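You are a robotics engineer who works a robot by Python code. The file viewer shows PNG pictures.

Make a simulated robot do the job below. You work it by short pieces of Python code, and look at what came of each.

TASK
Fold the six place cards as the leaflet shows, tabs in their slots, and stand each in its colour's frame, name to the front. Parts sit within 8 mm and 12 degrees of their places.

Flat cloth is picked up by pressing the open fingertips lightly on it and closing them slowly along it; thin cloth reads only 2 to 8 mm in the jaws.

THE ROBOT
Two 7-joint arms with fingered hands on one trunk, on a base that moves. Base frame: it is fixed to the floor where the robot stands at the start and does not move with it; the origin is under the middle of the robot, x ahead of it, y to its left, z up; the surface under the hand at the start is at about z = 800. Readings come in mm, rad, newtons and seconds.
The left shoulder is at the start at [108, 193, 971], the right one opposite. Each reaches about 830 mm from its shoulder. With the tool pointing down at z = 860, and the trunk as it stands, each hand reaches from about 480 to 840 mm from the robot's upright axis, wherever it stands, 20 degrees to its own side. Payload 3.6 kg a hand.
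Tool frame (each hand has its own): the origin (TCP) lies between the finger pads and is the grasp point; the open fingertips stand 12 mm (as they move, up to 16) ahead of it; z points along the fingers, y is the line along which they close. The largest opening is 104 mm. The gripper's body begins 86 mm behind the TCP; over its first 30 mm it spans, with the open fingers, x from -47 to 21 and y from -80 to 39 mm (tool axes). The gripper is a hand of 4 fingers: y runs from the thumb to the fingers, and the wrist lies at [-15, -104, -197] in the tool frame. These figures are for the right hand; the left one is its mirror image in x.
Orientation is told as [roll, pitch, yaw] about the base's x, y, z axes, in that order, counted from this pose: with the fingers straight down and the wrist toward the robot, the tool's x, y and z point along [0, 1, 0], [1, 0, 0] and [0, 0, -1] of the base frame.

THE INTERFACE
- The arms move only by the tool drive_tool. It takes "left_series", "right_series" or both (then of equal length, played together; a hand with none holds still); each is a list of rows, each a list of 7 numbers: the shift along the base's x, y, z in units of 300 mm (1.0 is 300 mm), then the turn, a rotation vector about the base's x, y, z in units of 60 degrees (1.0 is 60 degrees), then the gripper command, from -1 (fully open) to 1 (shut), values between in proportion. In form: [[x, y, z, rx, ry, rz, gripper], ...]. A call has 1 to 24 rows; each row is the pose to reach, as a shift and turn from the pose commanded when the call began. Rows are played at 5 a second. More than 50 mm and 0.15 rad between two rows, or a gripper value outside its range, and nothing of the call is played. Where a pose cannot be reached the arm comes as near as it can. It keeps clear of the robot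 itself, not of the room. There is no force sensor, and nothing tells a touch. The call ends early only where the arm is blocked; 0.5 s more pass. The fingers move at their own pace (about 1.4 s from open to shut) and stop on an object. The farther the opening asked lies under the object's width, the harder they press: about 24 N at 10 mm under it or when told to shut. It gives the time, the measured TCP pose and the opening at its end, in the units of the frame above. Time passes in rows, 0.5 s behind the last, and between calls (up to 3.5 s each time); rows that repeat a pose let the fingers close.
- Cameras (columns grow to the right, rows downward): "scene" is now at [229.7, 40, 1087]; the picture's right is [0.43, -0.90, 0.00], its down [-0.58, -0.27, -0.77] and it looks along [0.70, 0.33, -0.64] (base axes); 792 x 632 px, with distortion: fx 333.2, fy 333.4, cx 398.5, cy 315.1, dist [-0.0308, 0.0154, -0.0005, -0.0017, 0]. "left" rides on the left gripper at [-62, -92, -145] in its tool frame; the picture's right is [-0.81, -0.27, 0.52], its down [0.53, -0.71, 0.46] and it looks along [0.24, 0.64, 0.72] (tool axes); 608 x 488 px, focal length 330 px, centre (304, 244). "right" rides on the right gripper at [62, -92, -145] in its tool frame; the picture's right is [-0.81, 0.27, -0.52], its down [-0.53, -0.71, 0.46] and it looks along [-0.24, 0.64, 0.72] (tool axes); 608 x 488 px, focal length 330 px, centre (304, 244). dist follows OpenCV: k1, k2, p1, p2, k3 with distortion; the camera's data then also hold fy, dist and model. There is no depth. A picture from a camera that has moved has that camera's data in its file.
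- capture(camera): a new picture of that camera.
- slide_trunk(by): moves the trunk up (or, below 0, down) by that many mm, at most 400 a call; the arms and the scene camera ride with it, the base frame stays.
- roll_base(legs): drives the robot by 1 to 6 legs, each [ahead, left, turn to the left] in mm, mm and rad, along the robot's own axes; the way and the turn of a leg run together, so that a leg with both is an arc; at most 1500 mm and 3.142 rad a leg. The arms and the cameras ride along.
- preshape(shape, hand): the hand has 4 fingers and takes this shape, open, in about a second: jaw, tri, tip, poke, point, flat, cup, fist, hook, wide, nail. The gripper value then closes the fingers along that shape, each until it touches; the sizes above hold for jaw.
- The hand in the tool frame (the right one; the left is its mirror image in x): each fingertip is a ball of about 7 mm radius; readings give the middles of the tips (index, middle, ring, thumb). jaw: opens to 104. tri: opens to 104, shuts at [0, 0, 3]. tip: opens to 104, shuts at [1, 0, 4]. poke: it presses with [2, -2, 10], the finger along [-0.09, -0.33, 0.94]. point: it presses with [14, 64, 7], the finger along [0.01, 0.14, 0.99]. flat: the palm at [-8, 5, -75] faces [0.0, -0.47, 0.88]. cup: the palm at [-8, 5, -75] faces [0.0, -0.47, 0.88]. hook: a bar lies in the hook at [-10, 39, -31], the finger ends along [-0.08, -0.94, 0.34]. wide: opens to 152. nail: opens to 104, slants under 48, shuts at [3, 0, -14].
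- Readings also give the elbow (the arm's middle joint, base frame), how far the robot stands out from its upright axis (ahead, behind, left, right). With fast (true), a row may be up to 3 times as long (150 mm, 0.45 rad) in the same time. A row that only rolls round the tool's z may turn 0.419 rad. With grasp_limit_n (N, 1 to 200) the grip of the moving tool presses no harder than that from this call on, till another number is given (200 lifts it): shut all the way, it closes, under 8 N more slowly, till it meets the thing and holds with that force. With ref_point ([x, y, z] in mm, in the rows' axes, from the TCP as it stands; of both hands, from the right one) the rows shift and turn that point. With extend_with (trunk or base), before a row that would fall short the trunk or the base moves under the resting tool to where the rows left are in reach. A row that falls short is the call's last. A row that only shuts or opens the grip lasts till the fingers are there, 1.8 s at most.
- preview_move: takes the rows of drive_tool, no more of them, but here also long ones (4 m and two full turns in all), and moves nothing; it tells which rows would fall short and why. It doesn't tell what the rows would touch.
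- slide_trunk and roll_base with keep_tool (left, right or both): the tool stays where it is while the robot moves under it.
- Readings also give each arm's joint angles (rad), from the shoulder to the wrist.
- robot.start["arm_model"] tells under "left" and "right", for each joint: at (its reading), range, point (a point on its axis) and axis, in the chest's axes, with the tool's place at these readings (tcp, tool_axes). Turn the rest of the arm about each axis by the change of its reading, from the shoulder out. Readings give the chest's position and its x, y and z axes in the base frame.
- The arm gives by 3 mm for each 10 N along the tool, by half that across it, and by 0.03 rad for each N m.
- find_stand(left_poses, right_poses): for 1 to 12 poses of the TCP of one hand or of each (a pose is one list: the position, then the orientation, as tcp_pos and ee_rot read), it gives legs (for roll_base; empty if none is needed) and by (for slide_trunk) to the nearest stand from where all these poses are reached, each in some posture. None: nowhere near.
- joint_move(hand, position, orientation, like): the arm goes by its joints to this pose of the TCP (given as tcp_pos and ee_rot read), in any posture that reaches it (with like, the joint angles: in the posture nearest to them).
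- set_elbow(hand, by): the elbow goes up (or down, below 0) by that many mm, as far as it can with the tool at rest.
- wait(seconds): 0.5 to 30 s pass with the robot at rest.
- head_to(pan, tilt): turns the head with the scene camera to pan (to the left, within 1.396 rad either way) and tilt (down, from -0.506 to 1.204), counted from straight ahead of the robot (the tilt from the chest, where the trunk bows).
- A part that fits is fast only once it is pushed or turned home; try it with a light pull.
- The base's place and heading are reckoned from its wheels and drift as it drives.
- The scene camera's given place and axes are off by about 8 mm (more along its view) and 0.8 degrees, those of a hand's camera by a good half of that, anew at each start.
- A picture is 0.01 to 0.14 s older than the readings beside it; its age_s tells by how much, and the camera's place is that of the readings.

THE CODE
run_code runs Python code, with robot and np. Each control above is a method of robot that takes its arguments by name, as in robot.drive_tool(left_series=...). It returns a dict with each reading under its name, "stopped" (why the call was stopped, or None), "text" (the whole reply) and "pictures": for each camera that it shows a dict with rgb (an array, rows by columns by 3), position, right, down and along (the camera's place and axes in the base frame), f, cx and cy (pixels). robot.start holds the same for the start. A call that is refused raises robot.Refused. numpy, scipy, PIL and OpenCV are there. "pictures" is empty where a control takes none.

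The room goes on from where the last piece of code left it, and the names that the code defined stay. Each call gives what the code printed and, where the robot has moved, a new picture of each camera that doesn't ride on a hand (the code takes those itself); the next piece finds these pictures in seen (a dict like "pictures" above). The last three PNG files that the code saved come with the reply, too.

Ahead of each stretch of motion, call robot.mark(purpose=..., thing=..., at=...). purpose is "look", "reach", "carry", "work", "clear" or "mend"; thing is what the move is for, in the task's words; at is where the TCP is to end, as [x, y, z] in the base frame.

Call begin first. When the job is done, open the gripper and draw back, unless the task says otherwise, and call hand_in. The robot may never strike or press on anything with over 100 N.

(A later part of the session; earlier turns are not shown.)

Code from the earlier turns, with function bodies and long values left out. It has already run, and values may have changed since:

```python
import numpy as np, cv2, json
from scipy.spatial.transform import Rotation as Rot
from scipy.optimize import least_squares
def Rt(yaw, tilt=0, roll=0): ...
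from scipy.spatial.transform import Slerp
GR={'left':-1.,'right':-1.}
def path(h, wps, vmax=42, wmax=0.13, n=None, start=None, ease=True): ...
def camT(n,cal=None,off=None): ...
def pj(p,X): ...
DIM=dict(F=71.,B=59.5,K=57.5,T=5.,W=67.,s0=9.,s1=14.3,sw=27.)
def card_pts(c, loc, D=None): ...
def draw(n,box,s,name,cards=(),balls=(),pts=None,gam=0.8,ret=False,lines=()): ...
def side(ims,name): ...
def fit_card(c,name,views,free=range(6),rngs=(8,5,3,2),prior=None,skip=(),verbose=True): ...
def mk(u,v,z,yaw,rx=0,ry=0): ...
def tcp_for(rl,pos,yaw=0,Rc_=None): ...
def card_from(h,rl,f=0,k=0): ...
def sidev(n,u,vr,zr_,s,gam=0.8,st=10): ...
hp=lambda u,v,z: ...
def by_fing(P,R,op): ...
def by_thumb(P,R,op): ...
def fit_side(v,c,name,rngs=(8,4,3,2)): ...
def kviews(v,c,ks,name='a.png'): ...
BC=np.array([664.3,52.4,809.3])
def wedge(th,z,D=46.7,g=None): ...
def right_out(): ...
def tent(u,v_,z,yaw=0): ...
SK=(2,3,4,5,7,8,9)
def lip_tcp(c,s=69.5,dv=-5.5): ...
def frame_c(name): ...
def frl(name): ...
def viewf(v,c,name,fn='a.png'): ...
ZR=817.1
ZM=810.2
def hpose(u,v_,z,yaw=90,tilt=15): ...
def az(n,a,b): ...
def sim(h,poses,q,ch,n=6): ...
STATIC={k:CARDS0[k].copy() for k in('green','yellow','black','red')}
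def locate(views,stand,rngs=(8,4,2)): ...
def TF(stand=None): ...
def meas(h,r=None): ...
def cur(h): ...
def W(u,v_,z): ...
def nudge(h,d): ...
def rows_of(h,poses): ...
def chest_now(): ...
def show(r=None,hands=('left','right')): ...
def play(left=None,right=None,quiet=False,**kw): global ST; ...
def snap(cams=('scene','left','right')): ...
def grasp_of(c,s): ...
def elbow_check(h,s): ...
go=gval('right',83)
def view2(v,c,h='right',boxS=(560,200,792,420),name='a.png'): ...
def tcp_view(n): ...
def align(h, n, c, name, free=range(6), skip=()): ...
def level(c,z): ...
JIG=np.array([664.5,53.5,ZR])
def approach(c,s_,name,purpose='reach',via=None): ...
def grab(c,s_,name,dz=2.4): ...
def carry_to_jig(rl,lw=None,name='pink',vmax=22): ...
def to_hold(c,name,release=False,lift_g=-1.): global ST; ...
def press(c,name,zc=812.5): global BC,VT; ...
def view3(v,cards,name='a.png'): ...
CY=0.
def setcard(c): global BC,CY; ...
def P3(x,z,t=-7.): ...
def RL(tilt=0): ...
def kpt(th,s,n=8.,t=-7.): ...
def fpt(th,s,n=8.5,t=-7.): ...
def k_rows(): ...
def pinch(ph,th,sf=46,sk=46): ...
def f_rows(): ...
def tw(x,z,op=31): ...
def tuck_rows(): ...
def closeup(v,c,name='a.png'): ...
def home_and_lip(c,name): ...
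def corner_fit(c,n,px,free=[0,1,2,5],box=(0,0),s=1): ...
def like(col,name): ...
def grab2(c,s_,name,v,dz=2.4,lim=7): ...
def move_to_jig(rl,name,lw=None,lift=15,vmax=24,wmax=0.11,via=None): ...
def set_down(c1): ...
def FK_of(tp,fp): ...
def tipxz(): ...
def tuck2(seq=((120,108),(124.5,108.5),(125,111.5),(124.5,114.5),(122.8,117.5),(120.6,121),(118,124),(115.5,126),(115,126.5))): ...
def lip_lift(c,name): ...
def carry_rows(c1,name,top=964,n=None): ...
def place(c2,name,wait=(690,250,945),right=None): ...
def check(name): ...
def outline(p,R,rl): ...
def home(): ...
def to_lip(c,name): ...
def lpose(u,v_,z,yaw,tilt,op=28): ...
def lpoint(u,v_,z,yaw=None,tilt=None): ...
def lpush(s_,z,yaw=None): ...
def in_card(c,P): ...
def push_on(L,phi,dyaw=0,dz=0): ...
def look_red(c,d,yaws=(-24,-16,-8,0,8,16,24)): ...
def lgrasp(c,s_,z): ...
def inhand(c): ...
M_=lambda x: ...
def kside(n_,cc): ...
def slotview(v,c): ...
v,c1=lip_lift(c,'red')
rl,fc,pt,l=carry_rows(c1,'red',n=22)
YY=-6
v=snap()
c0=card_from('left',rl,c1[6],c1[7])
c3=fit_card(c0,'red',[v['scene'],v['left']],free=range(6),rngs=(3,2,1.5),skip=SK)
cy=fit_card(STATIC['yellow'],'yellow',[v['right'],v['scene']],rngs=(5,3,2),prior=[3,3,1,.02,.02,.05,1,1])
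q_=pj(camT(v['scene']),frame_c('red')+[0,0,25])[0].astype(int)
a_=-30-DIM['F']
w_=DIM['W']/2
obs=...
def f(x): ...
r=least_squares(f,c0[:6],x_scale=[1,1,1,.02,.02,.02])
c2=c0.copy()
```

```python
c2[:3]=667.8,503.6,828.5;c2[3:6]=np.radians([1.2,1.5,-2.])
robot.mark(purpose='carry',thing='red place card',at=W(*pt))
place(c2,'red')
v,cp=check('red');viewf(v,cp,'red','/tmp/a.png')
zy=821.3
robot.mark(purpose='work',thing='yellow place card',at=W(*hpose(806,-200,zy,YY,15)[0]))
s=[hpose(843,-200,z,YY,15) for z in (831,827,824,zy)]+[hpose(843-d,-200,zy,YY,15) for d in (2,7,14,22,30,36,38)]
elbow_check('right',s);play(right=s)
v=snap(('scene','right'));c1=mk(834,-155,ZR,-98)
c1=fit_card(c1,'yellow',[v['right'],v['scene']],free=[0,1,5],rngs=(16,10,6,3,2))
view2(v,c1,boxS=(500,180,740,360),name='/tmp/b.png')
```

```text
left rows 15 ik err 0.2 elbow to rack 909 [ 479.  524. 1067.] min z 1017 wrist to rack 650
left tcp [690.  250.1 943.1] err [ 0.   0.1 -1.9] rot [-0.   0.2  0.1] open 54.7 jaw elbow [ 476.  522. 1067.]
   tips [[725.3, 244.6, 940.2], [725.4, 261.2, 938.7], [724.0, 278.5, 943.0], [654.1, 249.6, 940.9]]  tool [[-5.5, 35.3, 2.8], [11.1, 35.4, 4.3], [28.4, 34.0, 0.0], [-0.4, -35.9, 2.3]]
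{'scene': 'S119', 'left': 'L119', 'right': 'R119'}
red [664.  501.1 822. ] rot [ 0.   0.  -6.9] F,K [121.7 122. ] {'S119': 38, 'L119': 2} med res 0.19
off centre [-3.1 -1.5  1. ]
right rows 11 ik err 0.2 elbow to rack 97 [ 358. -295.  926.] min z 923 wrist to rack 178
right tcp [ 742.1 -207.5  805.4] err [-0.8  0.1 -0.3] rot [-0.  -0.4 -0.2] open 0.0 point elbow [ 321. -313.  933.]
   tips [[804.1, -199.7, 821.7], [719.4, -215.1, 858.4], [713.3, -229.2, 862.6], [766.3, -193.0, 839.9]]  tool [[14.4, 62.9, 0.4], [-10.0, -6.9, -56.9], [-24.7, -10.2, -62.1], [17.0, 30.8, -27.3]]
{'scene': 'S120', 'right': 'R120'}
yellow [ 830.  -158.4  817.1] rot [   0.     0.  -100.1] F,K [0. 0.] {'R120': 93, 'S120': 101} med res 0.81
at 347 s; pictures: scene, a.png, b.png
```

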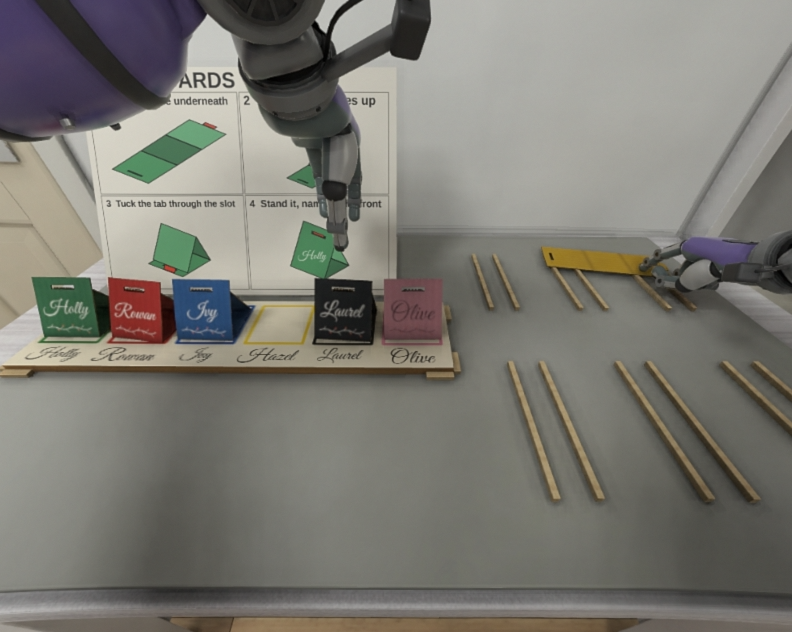

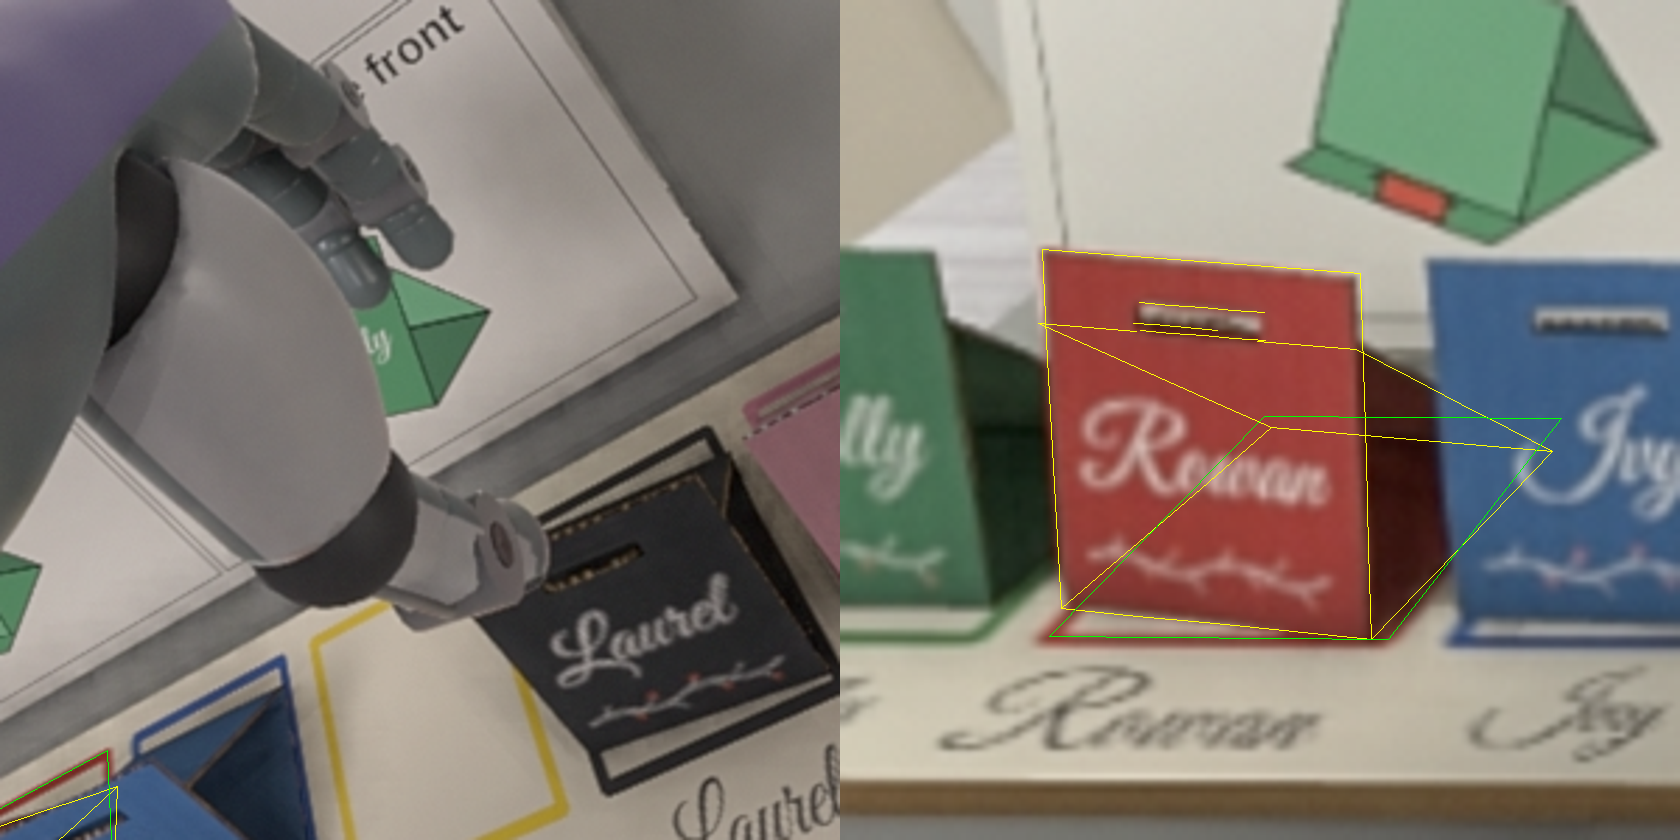

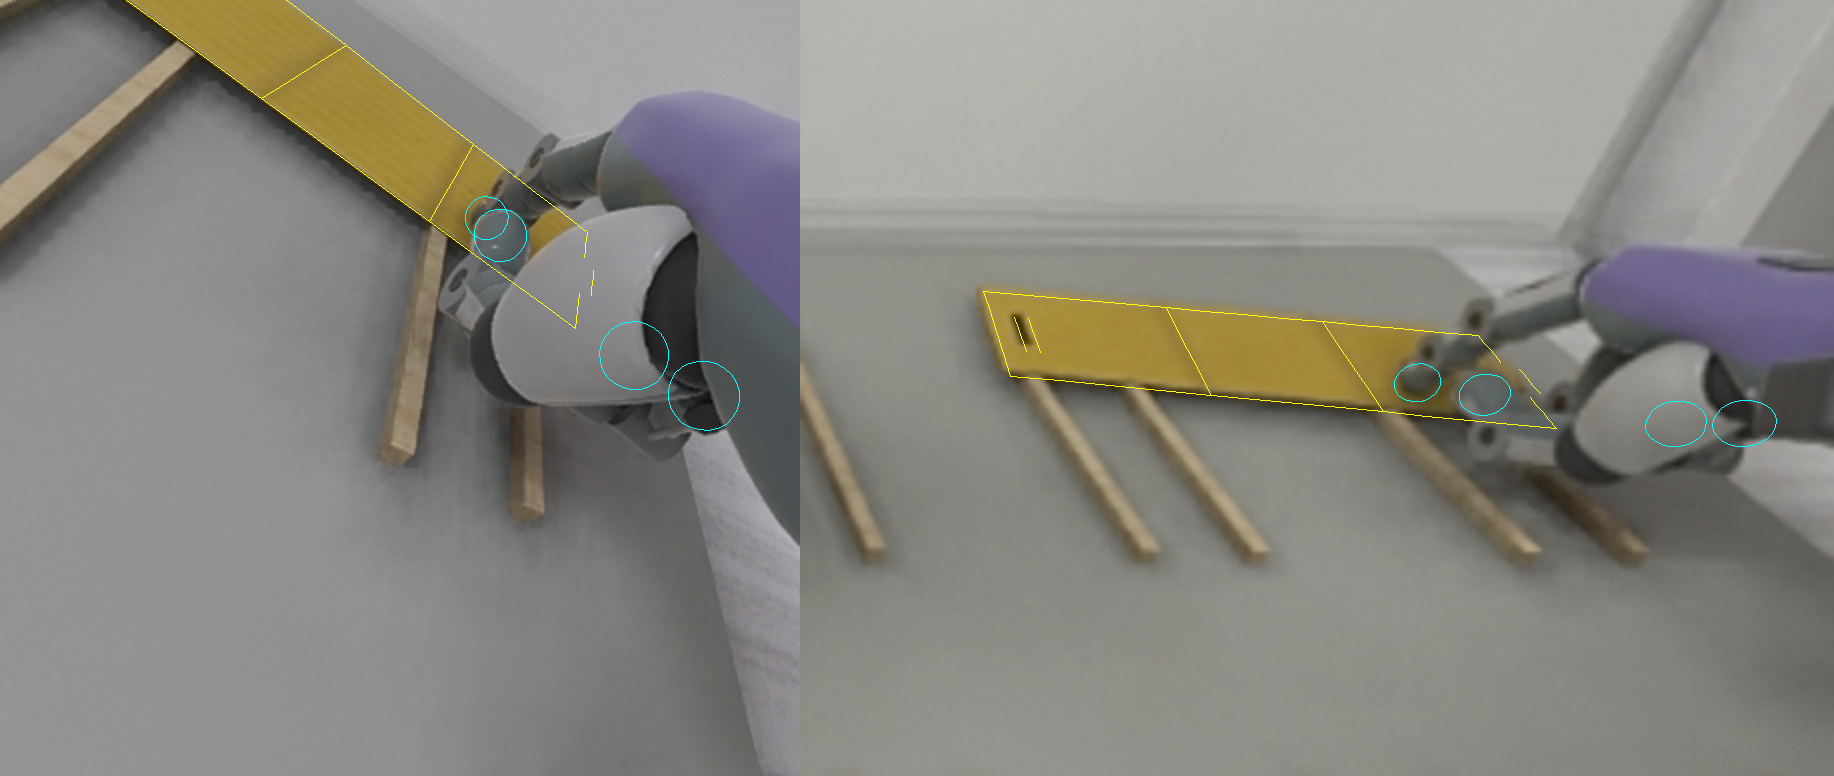

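```python
cy=mk(830.5,-157,ZR,-100);pg,Rg=grasp_of(cy,-12);pr,Rr=cur('right')
robot.mark(purpose='reach',thing='yellow place card',at=W(*pg))
s=path('right',[(pr+[0,0,16],Rr,-1.),((pr+pg)/2+[0,0,40],Rt(-8,7),-1.),(pg+[-3,0,44],Rg,-1.)],vmax=26)
elbow_check('right',s);play(right=s,quiet=True)
ST=robot.preshape(shape='tri',hand='right');GR['right']=-1.
v=snap(('scene','right'));cy=fit_card(cy,'yellow',[v['right']],free=[0,1,5],rngs=(8,5,3,2));cy=level(cy,ZR)
pg,Rg=grasp_of(cy,-12)
s=path('right',[(pg+[0,0,26],Rg,go),(pg+[0,0,11],Rg,go)],vmax=20)
play(right=s+[s[-1]])
v=snap(('scene','right'));c1=fit_card(cy,'yellow',[v['right']],free=[0,1,2,5],rngs=(5,3,2));print(tcp_view(v['right'])[0],cur('right')[0])
view2(v,c1,boxS=(500,180,740,360),name='/tmp/a.png')
```

```text
right rows 6 ik err 0.1 elbow to rack 96 [ 349. -300.  935.] min z 934 wrist to rack 179
{'scene': 'S121', 'right': 'R121'}
yellow [ 830.1 -158.3  817.1] rot [   0.     0.  -100.4] F,K [0. 0.] {'R121': 99} med res 0.19
right tcp [ 834.6 -145.9  833.1] err [2.3 0.6 1.1] rot [ 0.1 -0.3 -0.1] open 83.3 tri elbow [ 461. -216.  940.]
   tips [[883.7, -145.8, 828.7], [881.7, -163.6, 829.0], [822.6, -169.0, 888.8], [785.9, -136.8, 829.6]]  tool [[9.0, 48.3, 4.6], [-8.8, 49.5, 4.3], [-24.7, -7.3, -55.8], [0.0, -49.5, 3.3]]
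{'scene': 'S122', 'right': 'R122'}
yellow [ 831.3 -156.9  817.7] rot [   0.     0.  -100.4] F,K [0. 0.] {'R122': 98} med res 0.11
[ 832.976 -146.534  832.543] [ 832.255 -146.462  832.   ]
at 351 s; pictures: scene, a.png
```

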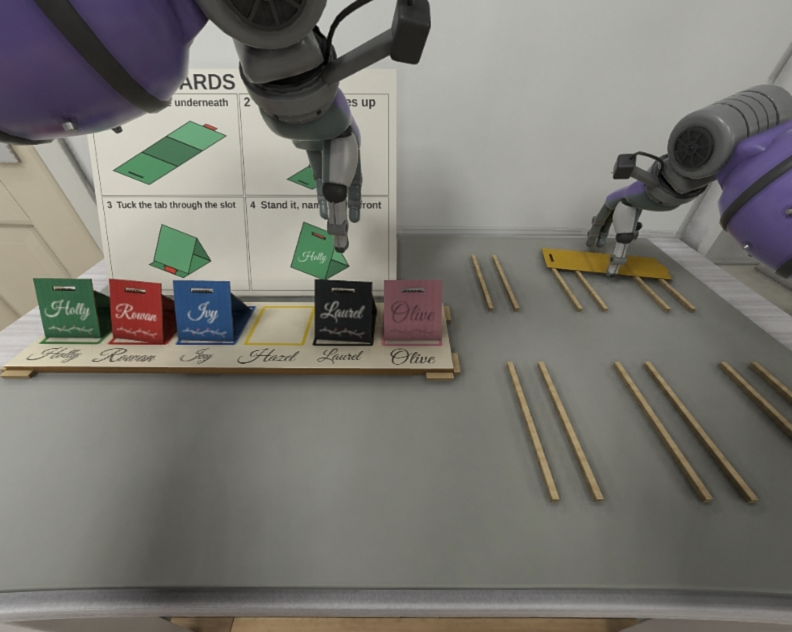

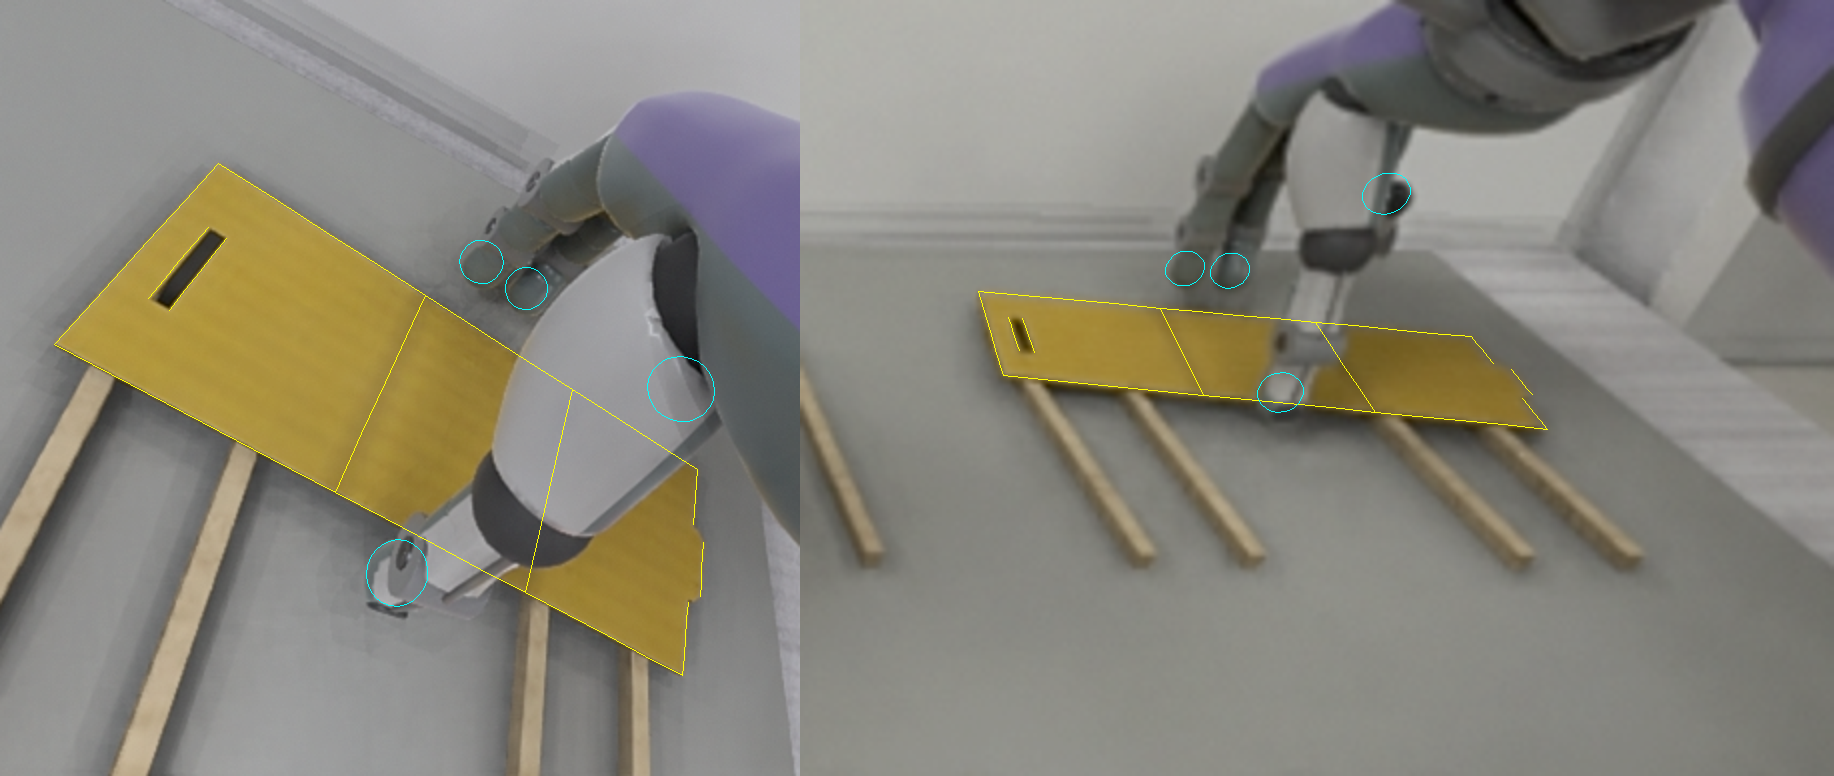

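```python
cy=mk(831.2,-157.2,ZR,-100.4)
v,c1,rl=grab2(cy,-12,'yellow',v)
view2(v,c1,boxS=(500,180,740,360),name='/tmp/a.png')
p0,R0c=cur('right');pt,Rj=tcp_for(rl,JIG);mid=Slerp([0,1],Rot.from_matrix([R0c,Rj]));g=GR['right'];up=np.array([0,0,1.]);lift=15
via=[(p0+[-5,3,14],mid(.06).as_matrix(),g),(p0+[-60,50,16],mid(.45).as_matrix(),g),(p0+[-125,125,16],mid(.8).as_matrix(),g)]
a=(p0+[0,0,9],R0c,g)
s=path('right',via+[(p0+(pt-p0)*0.95+up*(lift-2),mid(.97).as_matrix(),g),(pt+up*8,Rj,g)],vmax=24,wmax=0.125,start=a)
print([int(np.hypot(np.maximum(np.abs(outline(p_,R_,rl)[:,0]-667)-31,0),np.maximum(141-outline(p_,R_,rl)[:,1],0)).min()) for p_,R_,_ in s],max(outline(p_,R_,rl)[:,0].max() for p_,R_,_ in s))
elbow_check('right',s)
```

```text
yellow [ 831.3 -156.9  817.7] rot [   0.     0.  -100.4] F,K [0. 0.] {'R122': 98} med res 0.11
offset [ 0.6 -0.3 -0. ]
right tcp [ 834.  -145.   821.3] err [0.6 0.4 1.8] rot [-0.  -0.3 -0.1] open 63.4 tri elbow [ 461. -215.  936.]
   tips [[874.8, -144.6, 817.3], [873.5, -161.6, 817.7], [822.3, -168.0, 883.9], [795.9, -137.7, 818.6]]  tool [[7.8, 40.0, 4.2], [-9.1, 41.8, 3.8], [-24.7, -6.9, -62.7], [0.2, -38.8, 2.5]]
{'scene': 'S123', 'right': 'R123'}
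yellow [ 833.9 -158.1  818.9] rot [   0.     0.9 -100.3] F,K [0. 0.] {'R123': 96} med res 0.09
in hand [-12.975   1.797   2.889]
[221, 215, 207, 200, 193, 182, 165, 149, 134, 122, 112, 103, 94, 86, 79, 70, 61, 53] 875.3581573049705
right rows 18 ik err 0.2 elbow to rack 142 [ 433. -243.  927.] min z 907 wrist to rack 217
at 353 s; pictures: scene, a.png
```

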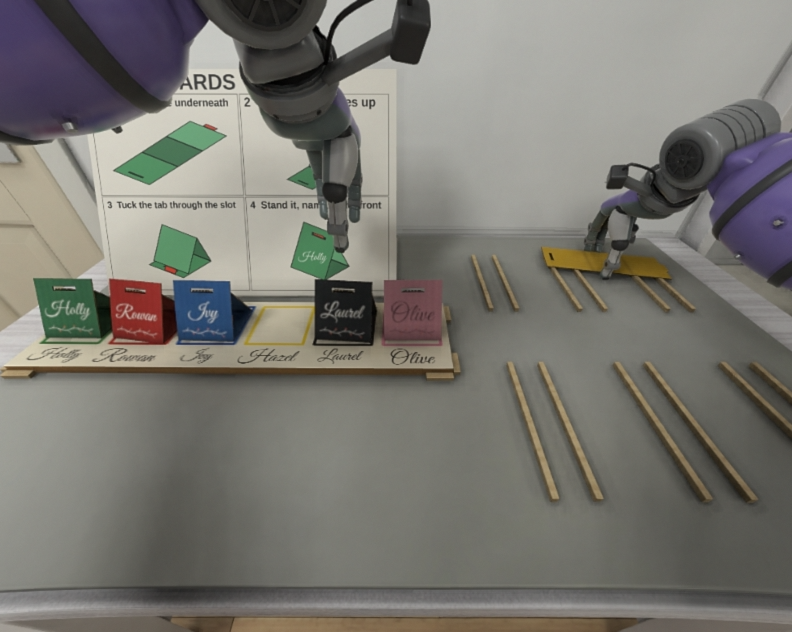

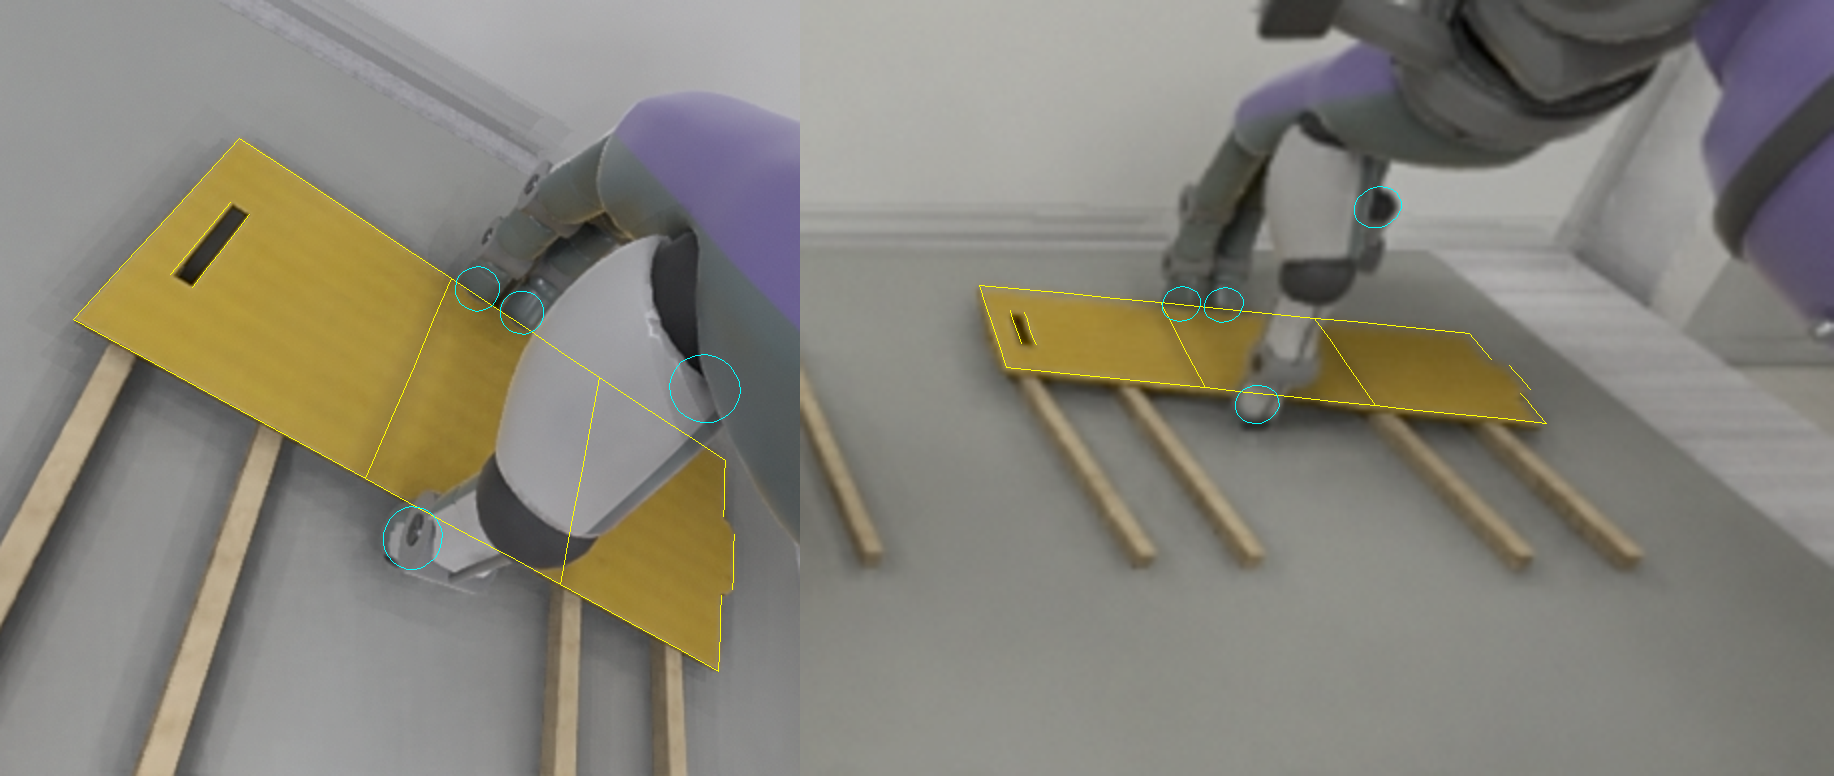

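```python
STATIC.pop('yellow',None)
v,c1=move_to_jig(rl,'yellow',via=via,wmax=0.125)
view2(v,c1,boxS=(420,220,680,460),name='/tmp/a.png')
```

```text
right rows 22 ik err 0.2 elbow to rack 142 [ 433. -243.  927.] min z 903 wrist to rack 217
right tcp [653.1  52.2 821.4] err [1.6 0.5 1.3] rot [-0.1 -0.  -0.2] open 63.1 tri elbow [ 450. -219.  906.]
   tips [[645.0, 92.4, 817.2], [662.6, 92.3, 817.5], [677.6, 45.7, 887.0], [652.8, 12.7, 818.2]]  tool [[8.4, 40.1, 4.6], [-9.2, 40.1, 4.5], [-25.2, -5.5, -65.4], [0.0, -39.6, 2.7]]
{'scene': 'S124', 'right': 'R124'}
yellow [665.5  53.  818.4] rot [ 0.5 -0.1 -0.2] F,K [0. 0.] {'S124': 81, 'R124': 93} med res 0.17
in hand [-12.718   1.298   3.127]
at 358 s; pictures: scene, a.png
```

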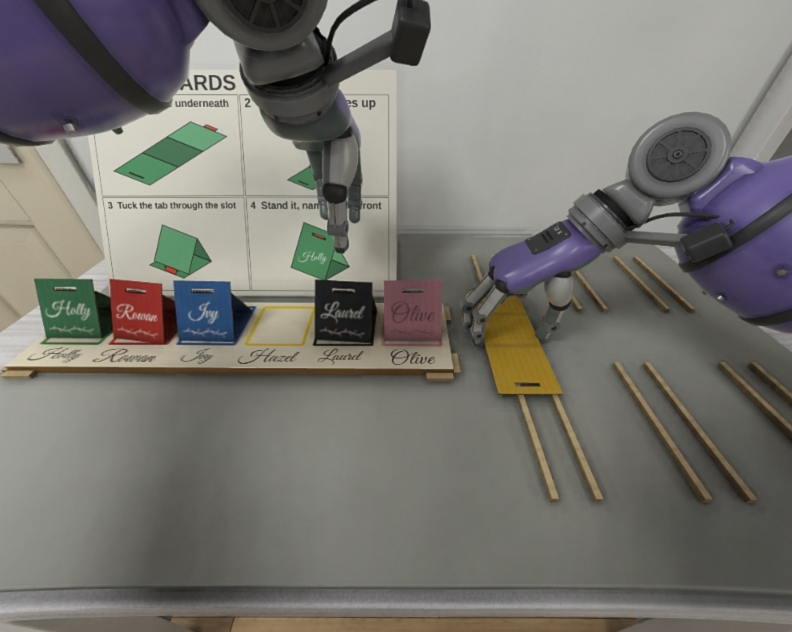

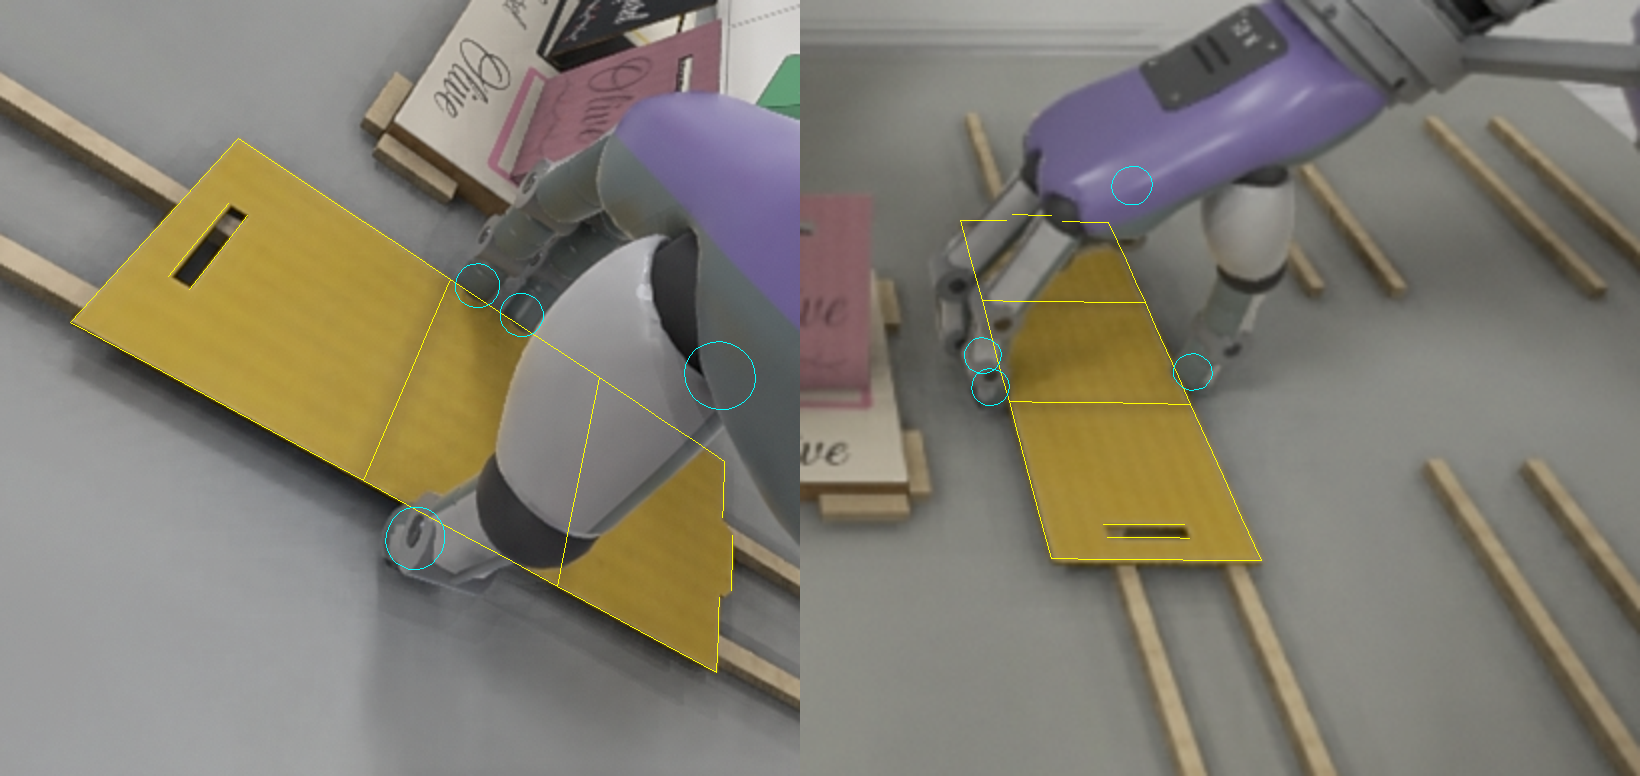

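```python
set_down(c1)
c=to_hold(mk(*JIG,0),'yellow')
v=snap(('scene','right'));cs=fit_card(c,'yellow',[v['scene']],free=[0,1,5],rngs=(4,3,2));cr=fit_card(c,'yellow',[v['right']],free=[0,1,2,5],rngs=(4,3,2))
view2(v,cs,boxS=(420,220,680,460),name='/tmp/a.png')
```

```text
right rows 5 ik err 0.0 elbow to rack 147 [ 432. -238.  906.] min z 906 wrist to rack 210
{'scene': 'S125', 'right': 'R125'}
yellow [664.4  53.9 817.1] rot [0.  0.  0.9] F,K [0. 0.] {'S125': 125, 'R125': 83} med res 0.19
right tcp [678.6 -20.9 849.6] err [ 0.1  2.6 -0.8] rot [ 0.2 -0.1 -0. ] open 0.0 point elbow [ 432. -237.  904.]
   tips [[664.5, 40.1, 865.2], [689.0, -42.2, 901.4], [703.4, -46.8, 902.9], [659.5, 2.7, 883.1]]  tool [[14.1, 62.9, 0.9], [-10.5, -7.0, -55.6], [-24.9, -11.0, -58.2], [19.0, 31.5, -26.2]]
{'scene': 'S126', 'right': 'R126'}
yellow [664.6  53.9 817.1] rot [0.  0.  0.9] F,K [0. 0.] {'S126': 125} med res 0.13
yellow [664.5  53.5 817.5] rot [0.  0.  0.7] F,K [0. 0.] {'R126': 79} med res 0.14
at 363 s; pictures: scene, a.png
```

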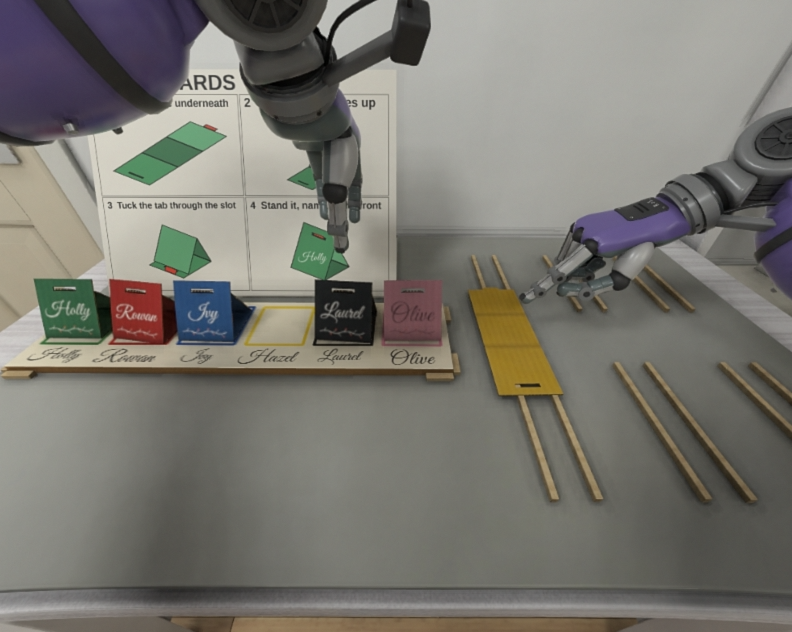

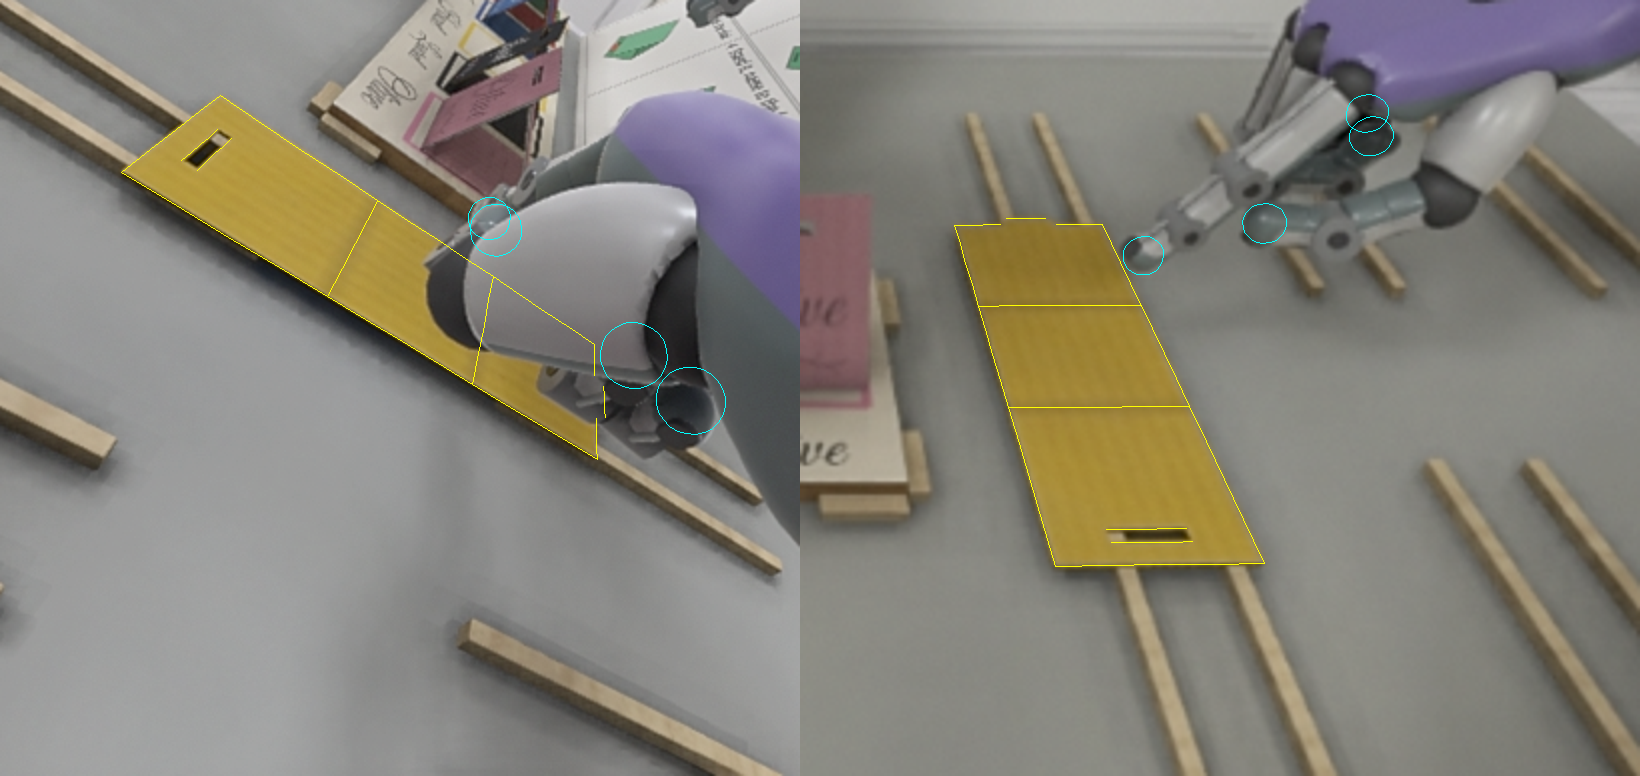

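```python
import inspect
c=cs.copy(); setcard(c); print(BC,CY)
v,c=press(c,'yellow',zc=812.5)
view3(v,[c],'/tmp/a.png')
```

```text
[664.558  53.883 810.2  ] 0.9205841763056005
left tcp [729.8  46.9 853.7] err [-1.4 -1.6 -1. ] rot [ 0.   0.3 -0.1] open 54.6 jaw elbow [ 529.  329. 1036.]
   tips [[765.1, 41.3, 850.7], [765.2, 57.9, 849.2], [763.8, 75.2, 853.5], [693.9, 46.5, 851.6]]  tool [[-5.5, 35.3, 2.8], [11.1, 35.4, 4.3], [28.4, 34.0, 0.0], [-0.4, -35.9, 2.3]]
right tcp [678.3 -30.2 796.3] err [-0.2  2.1 -0.6] rot [ 0.5 -0.1  0. ] open 96.2 point elbow [ 419. -242.  884.]
   tips [[664.1, 32.4, 816.5], [687.8, -52.7, 848.7], [703.4, -55.8, 854.7], [660.4, -7.4, 831.5]]  tool [[14.2, 65.8, -2.7], [-9.6, -7.6, -56.5], [-25.2, -9.0, -63.1], [17.8, 31.4, -27.8]]
{'scene': 'S127', 'left': 'L127', 'right': 'R127'}
yellow [664.8  57.9 811.2] rot [0.  0.  1.3] F,K [14.7 18.4] {'S127': 110, 'L127': 40, 'R127': 72} med res 0.58
at 366 s; pictures: scene, a.png
```

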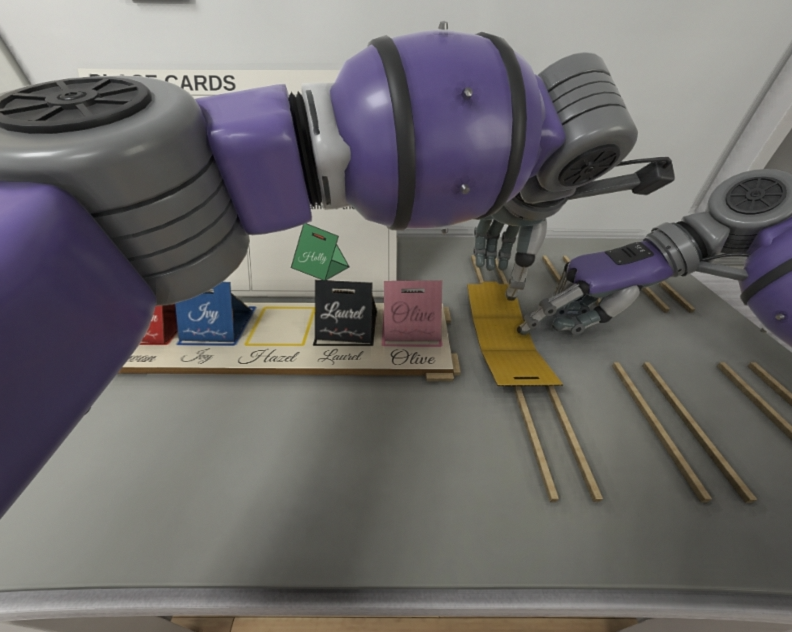

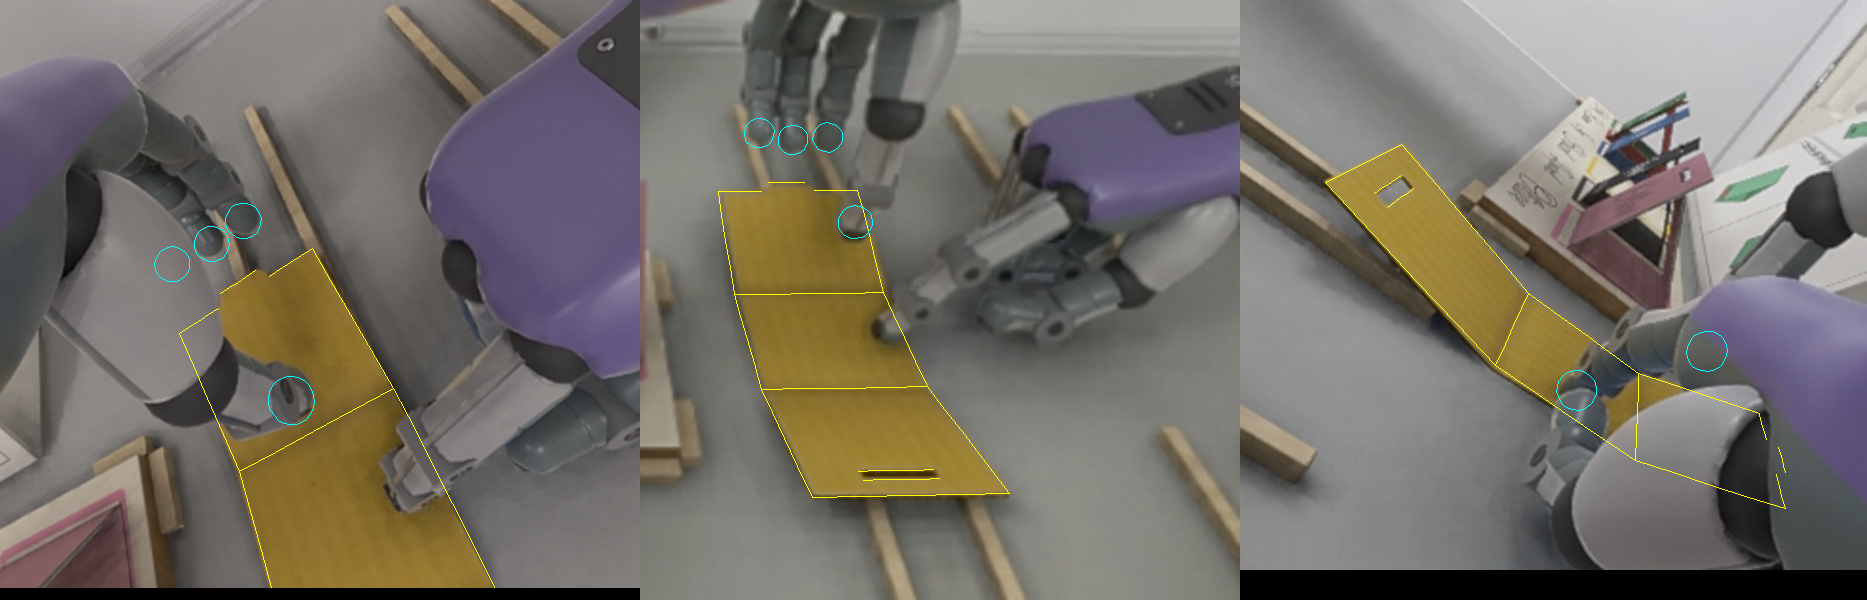

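```python
c_=fit_card(c,'yellow',list(v.values()),free=range(8),rngs=(4,3,2))
view3(v,[c_],'/tmp/a.png')
```

```text
yellow [664.6  57.4 812.5] rot [ 0.5 -4.4  1. ] F,K [20.2  8.8] {'S127': 110, 'L127': 39, 'R127': 71} med res 0.25
at 366 s; pictures: a.png
```

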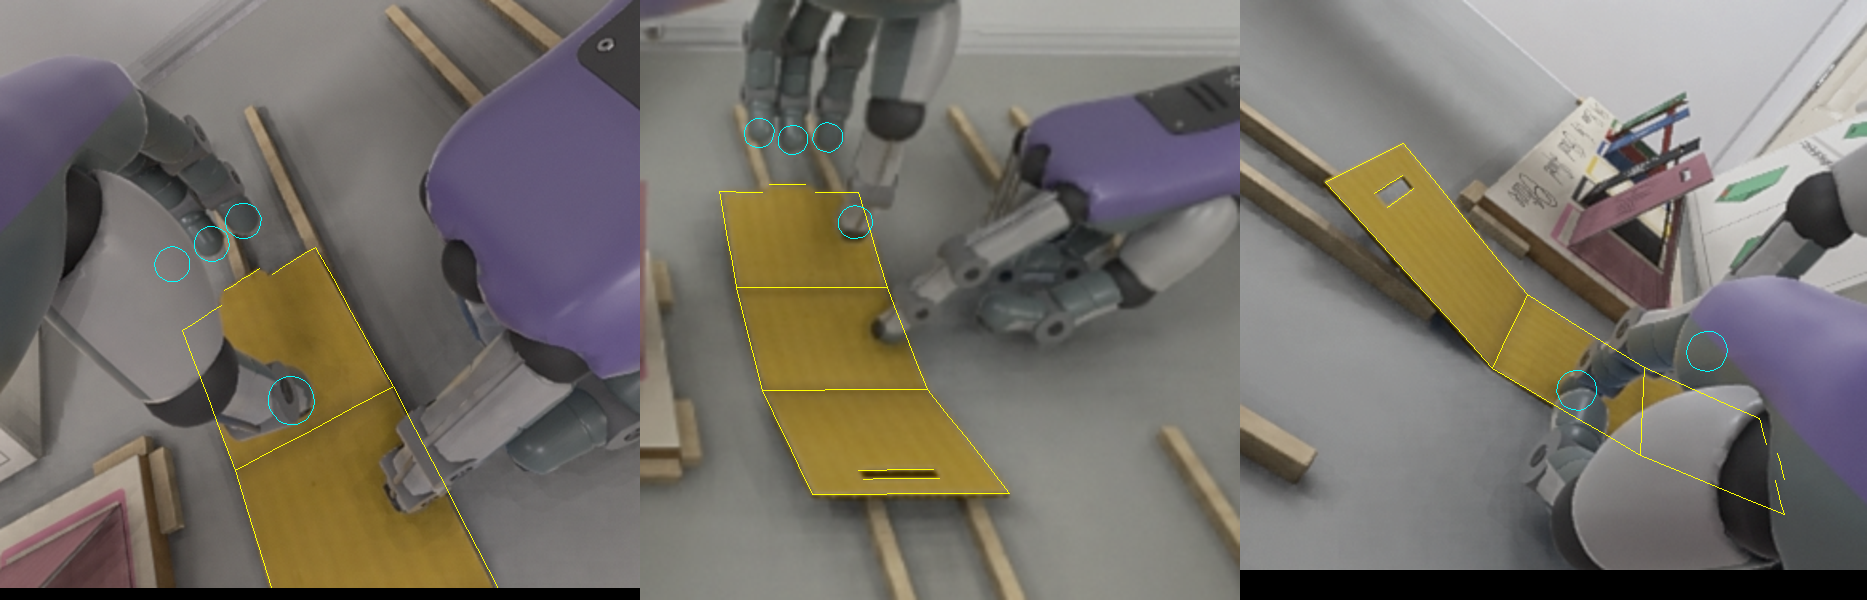

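```python
print(DIM)
play(right=[hpose(c[0]+0.8,28.0,z) for z in (811,810,810)])
v=snap();c_=fit_card(np.r_[c_[:2],811,0,-0.02,c_[5],np.radians(17),np.radians(19)],'yellow',list(v.values()),free=range(8),rngs=(8,4,3,2))
view3(v,[c_],'/tmp/a.png')
```

```text
{'F': np.float64(72.08222017358561), 'B': 60.0, 'K': np.float64(58.582347435062616), 'T': 5.0, 'W': np.float64(68.34202364794187), 's0': 9.0, 's1': 14.5, 'sw': 27.0}
right tcp [677.7 -30.5 796.9] err [-1.9  2.5  2.5] rot [ 0.8 -0.2 -0.1] open 0.0 point elbow [ 415. -244.  885.]
   tips [[664.0, 32.6, 815.1], [687.1, -53.2, 849.2], [702.7, -56.3, 855.2], [659.8, -7.8, 832.2]]  tool [[13.7, 65.6, -0.4], [-9.6, -7.6, -56.5], [-25.2, -9.0, -63.1], [17.8, 31.4, -27.8]]
{'scene': 'S128', 'left': 'L128', 'right': 'R128'}
yellow [664.7  57.4 810.4] rot [ 0.2 -2.   1.3] F,K [18.2 20.1] {'S128': 110, 'L128': 40, 'R128': 67} med res 0.29
at 367 s; pictures: scene, a.png
```

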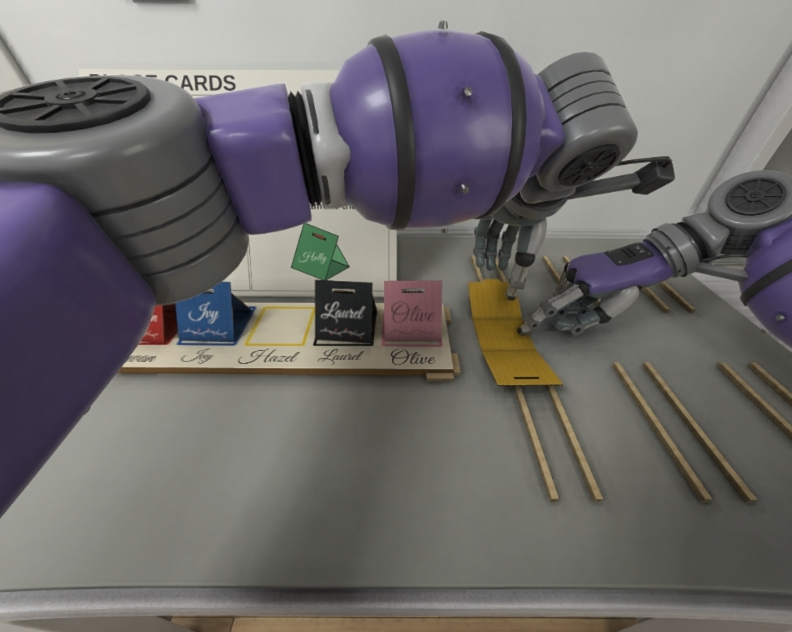

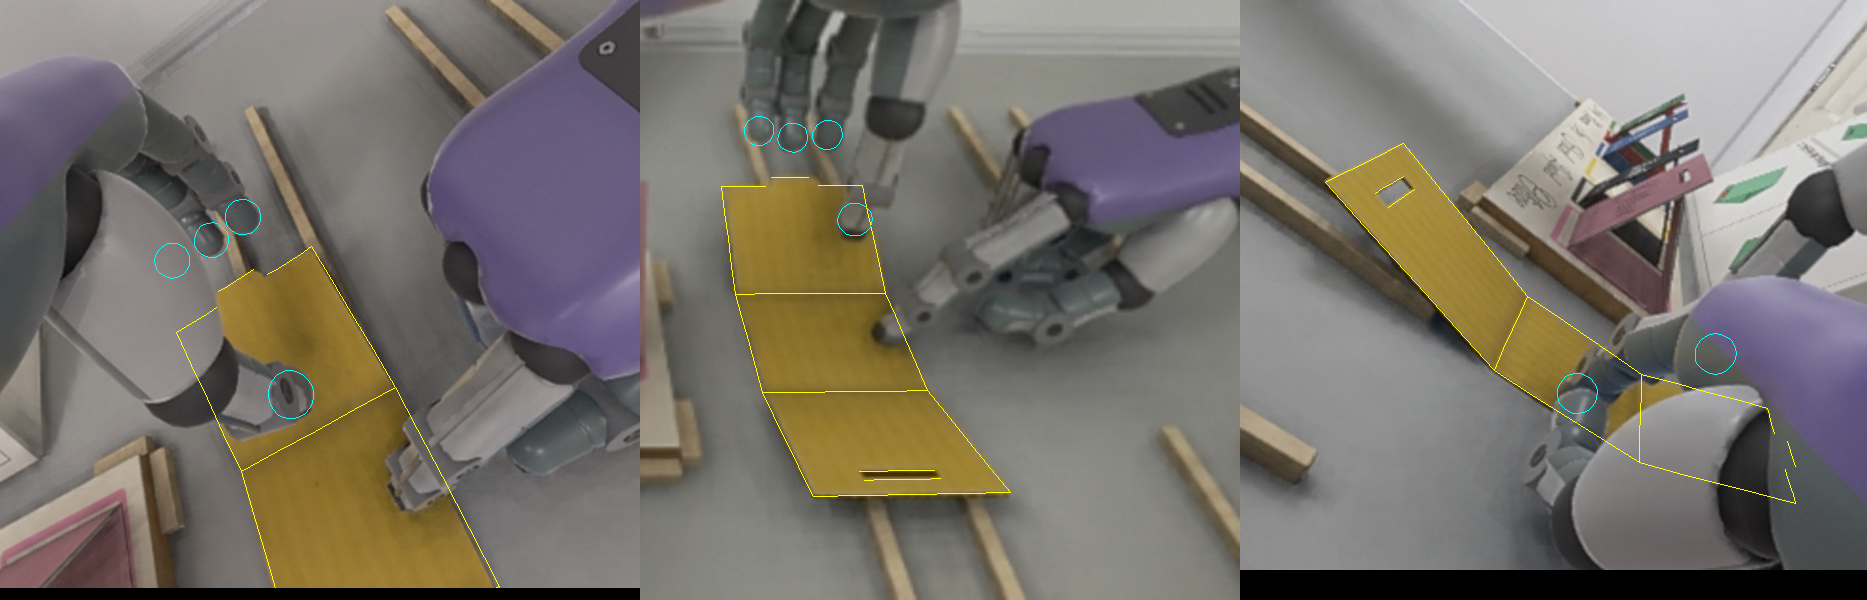

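```python
c=np.r_[c_[0],c_[1],ZM,0,0,c_[5],np.radians(16),np.radians(22)]
setcard(c)
s=k_rows()
robot.mark(purpose='work',thing='yellow place card',at=W(*s[-1][0]))
play(left=s)
v=snap();c[7]=np.radians(60)
c=fit_card(c,'yellow',list(v.values()),free=[0,1,2,5,6,7],rngs=(10,6,3,2))
view3(v,[c],'/tmp/a.png')
```

```text
left tcp [661.1  48.3 889.7] err [-0.5 -2.   0.4] rot [-0.2  0.   0.1] open 55.5 jaw elbow [ 520.  351. 1069.]
   tips [[696.6, 43.7, 891.8], [696.5, 60.3, 890.3], [694.1, 77.5, 894.3], [625.9, 47.1, 882.4]]  tool [[-5.5, 35.3, 2.8], [11.1, 35.4, 4.3], [28.4, 34.0, 0.0], [-0.4, -35.9, 2.3]]
{'scene': 'S129', 'left': 'L129', 'right': 'R129'}
yellow [665.5  56.3 809.7] rot [0.  0.  0.7] F,K [16.3 61. ] {'S129': 119, 'L129': 62, 'R129': 70} med res 0.35
at 372 s; pictures: scene, a.png
```

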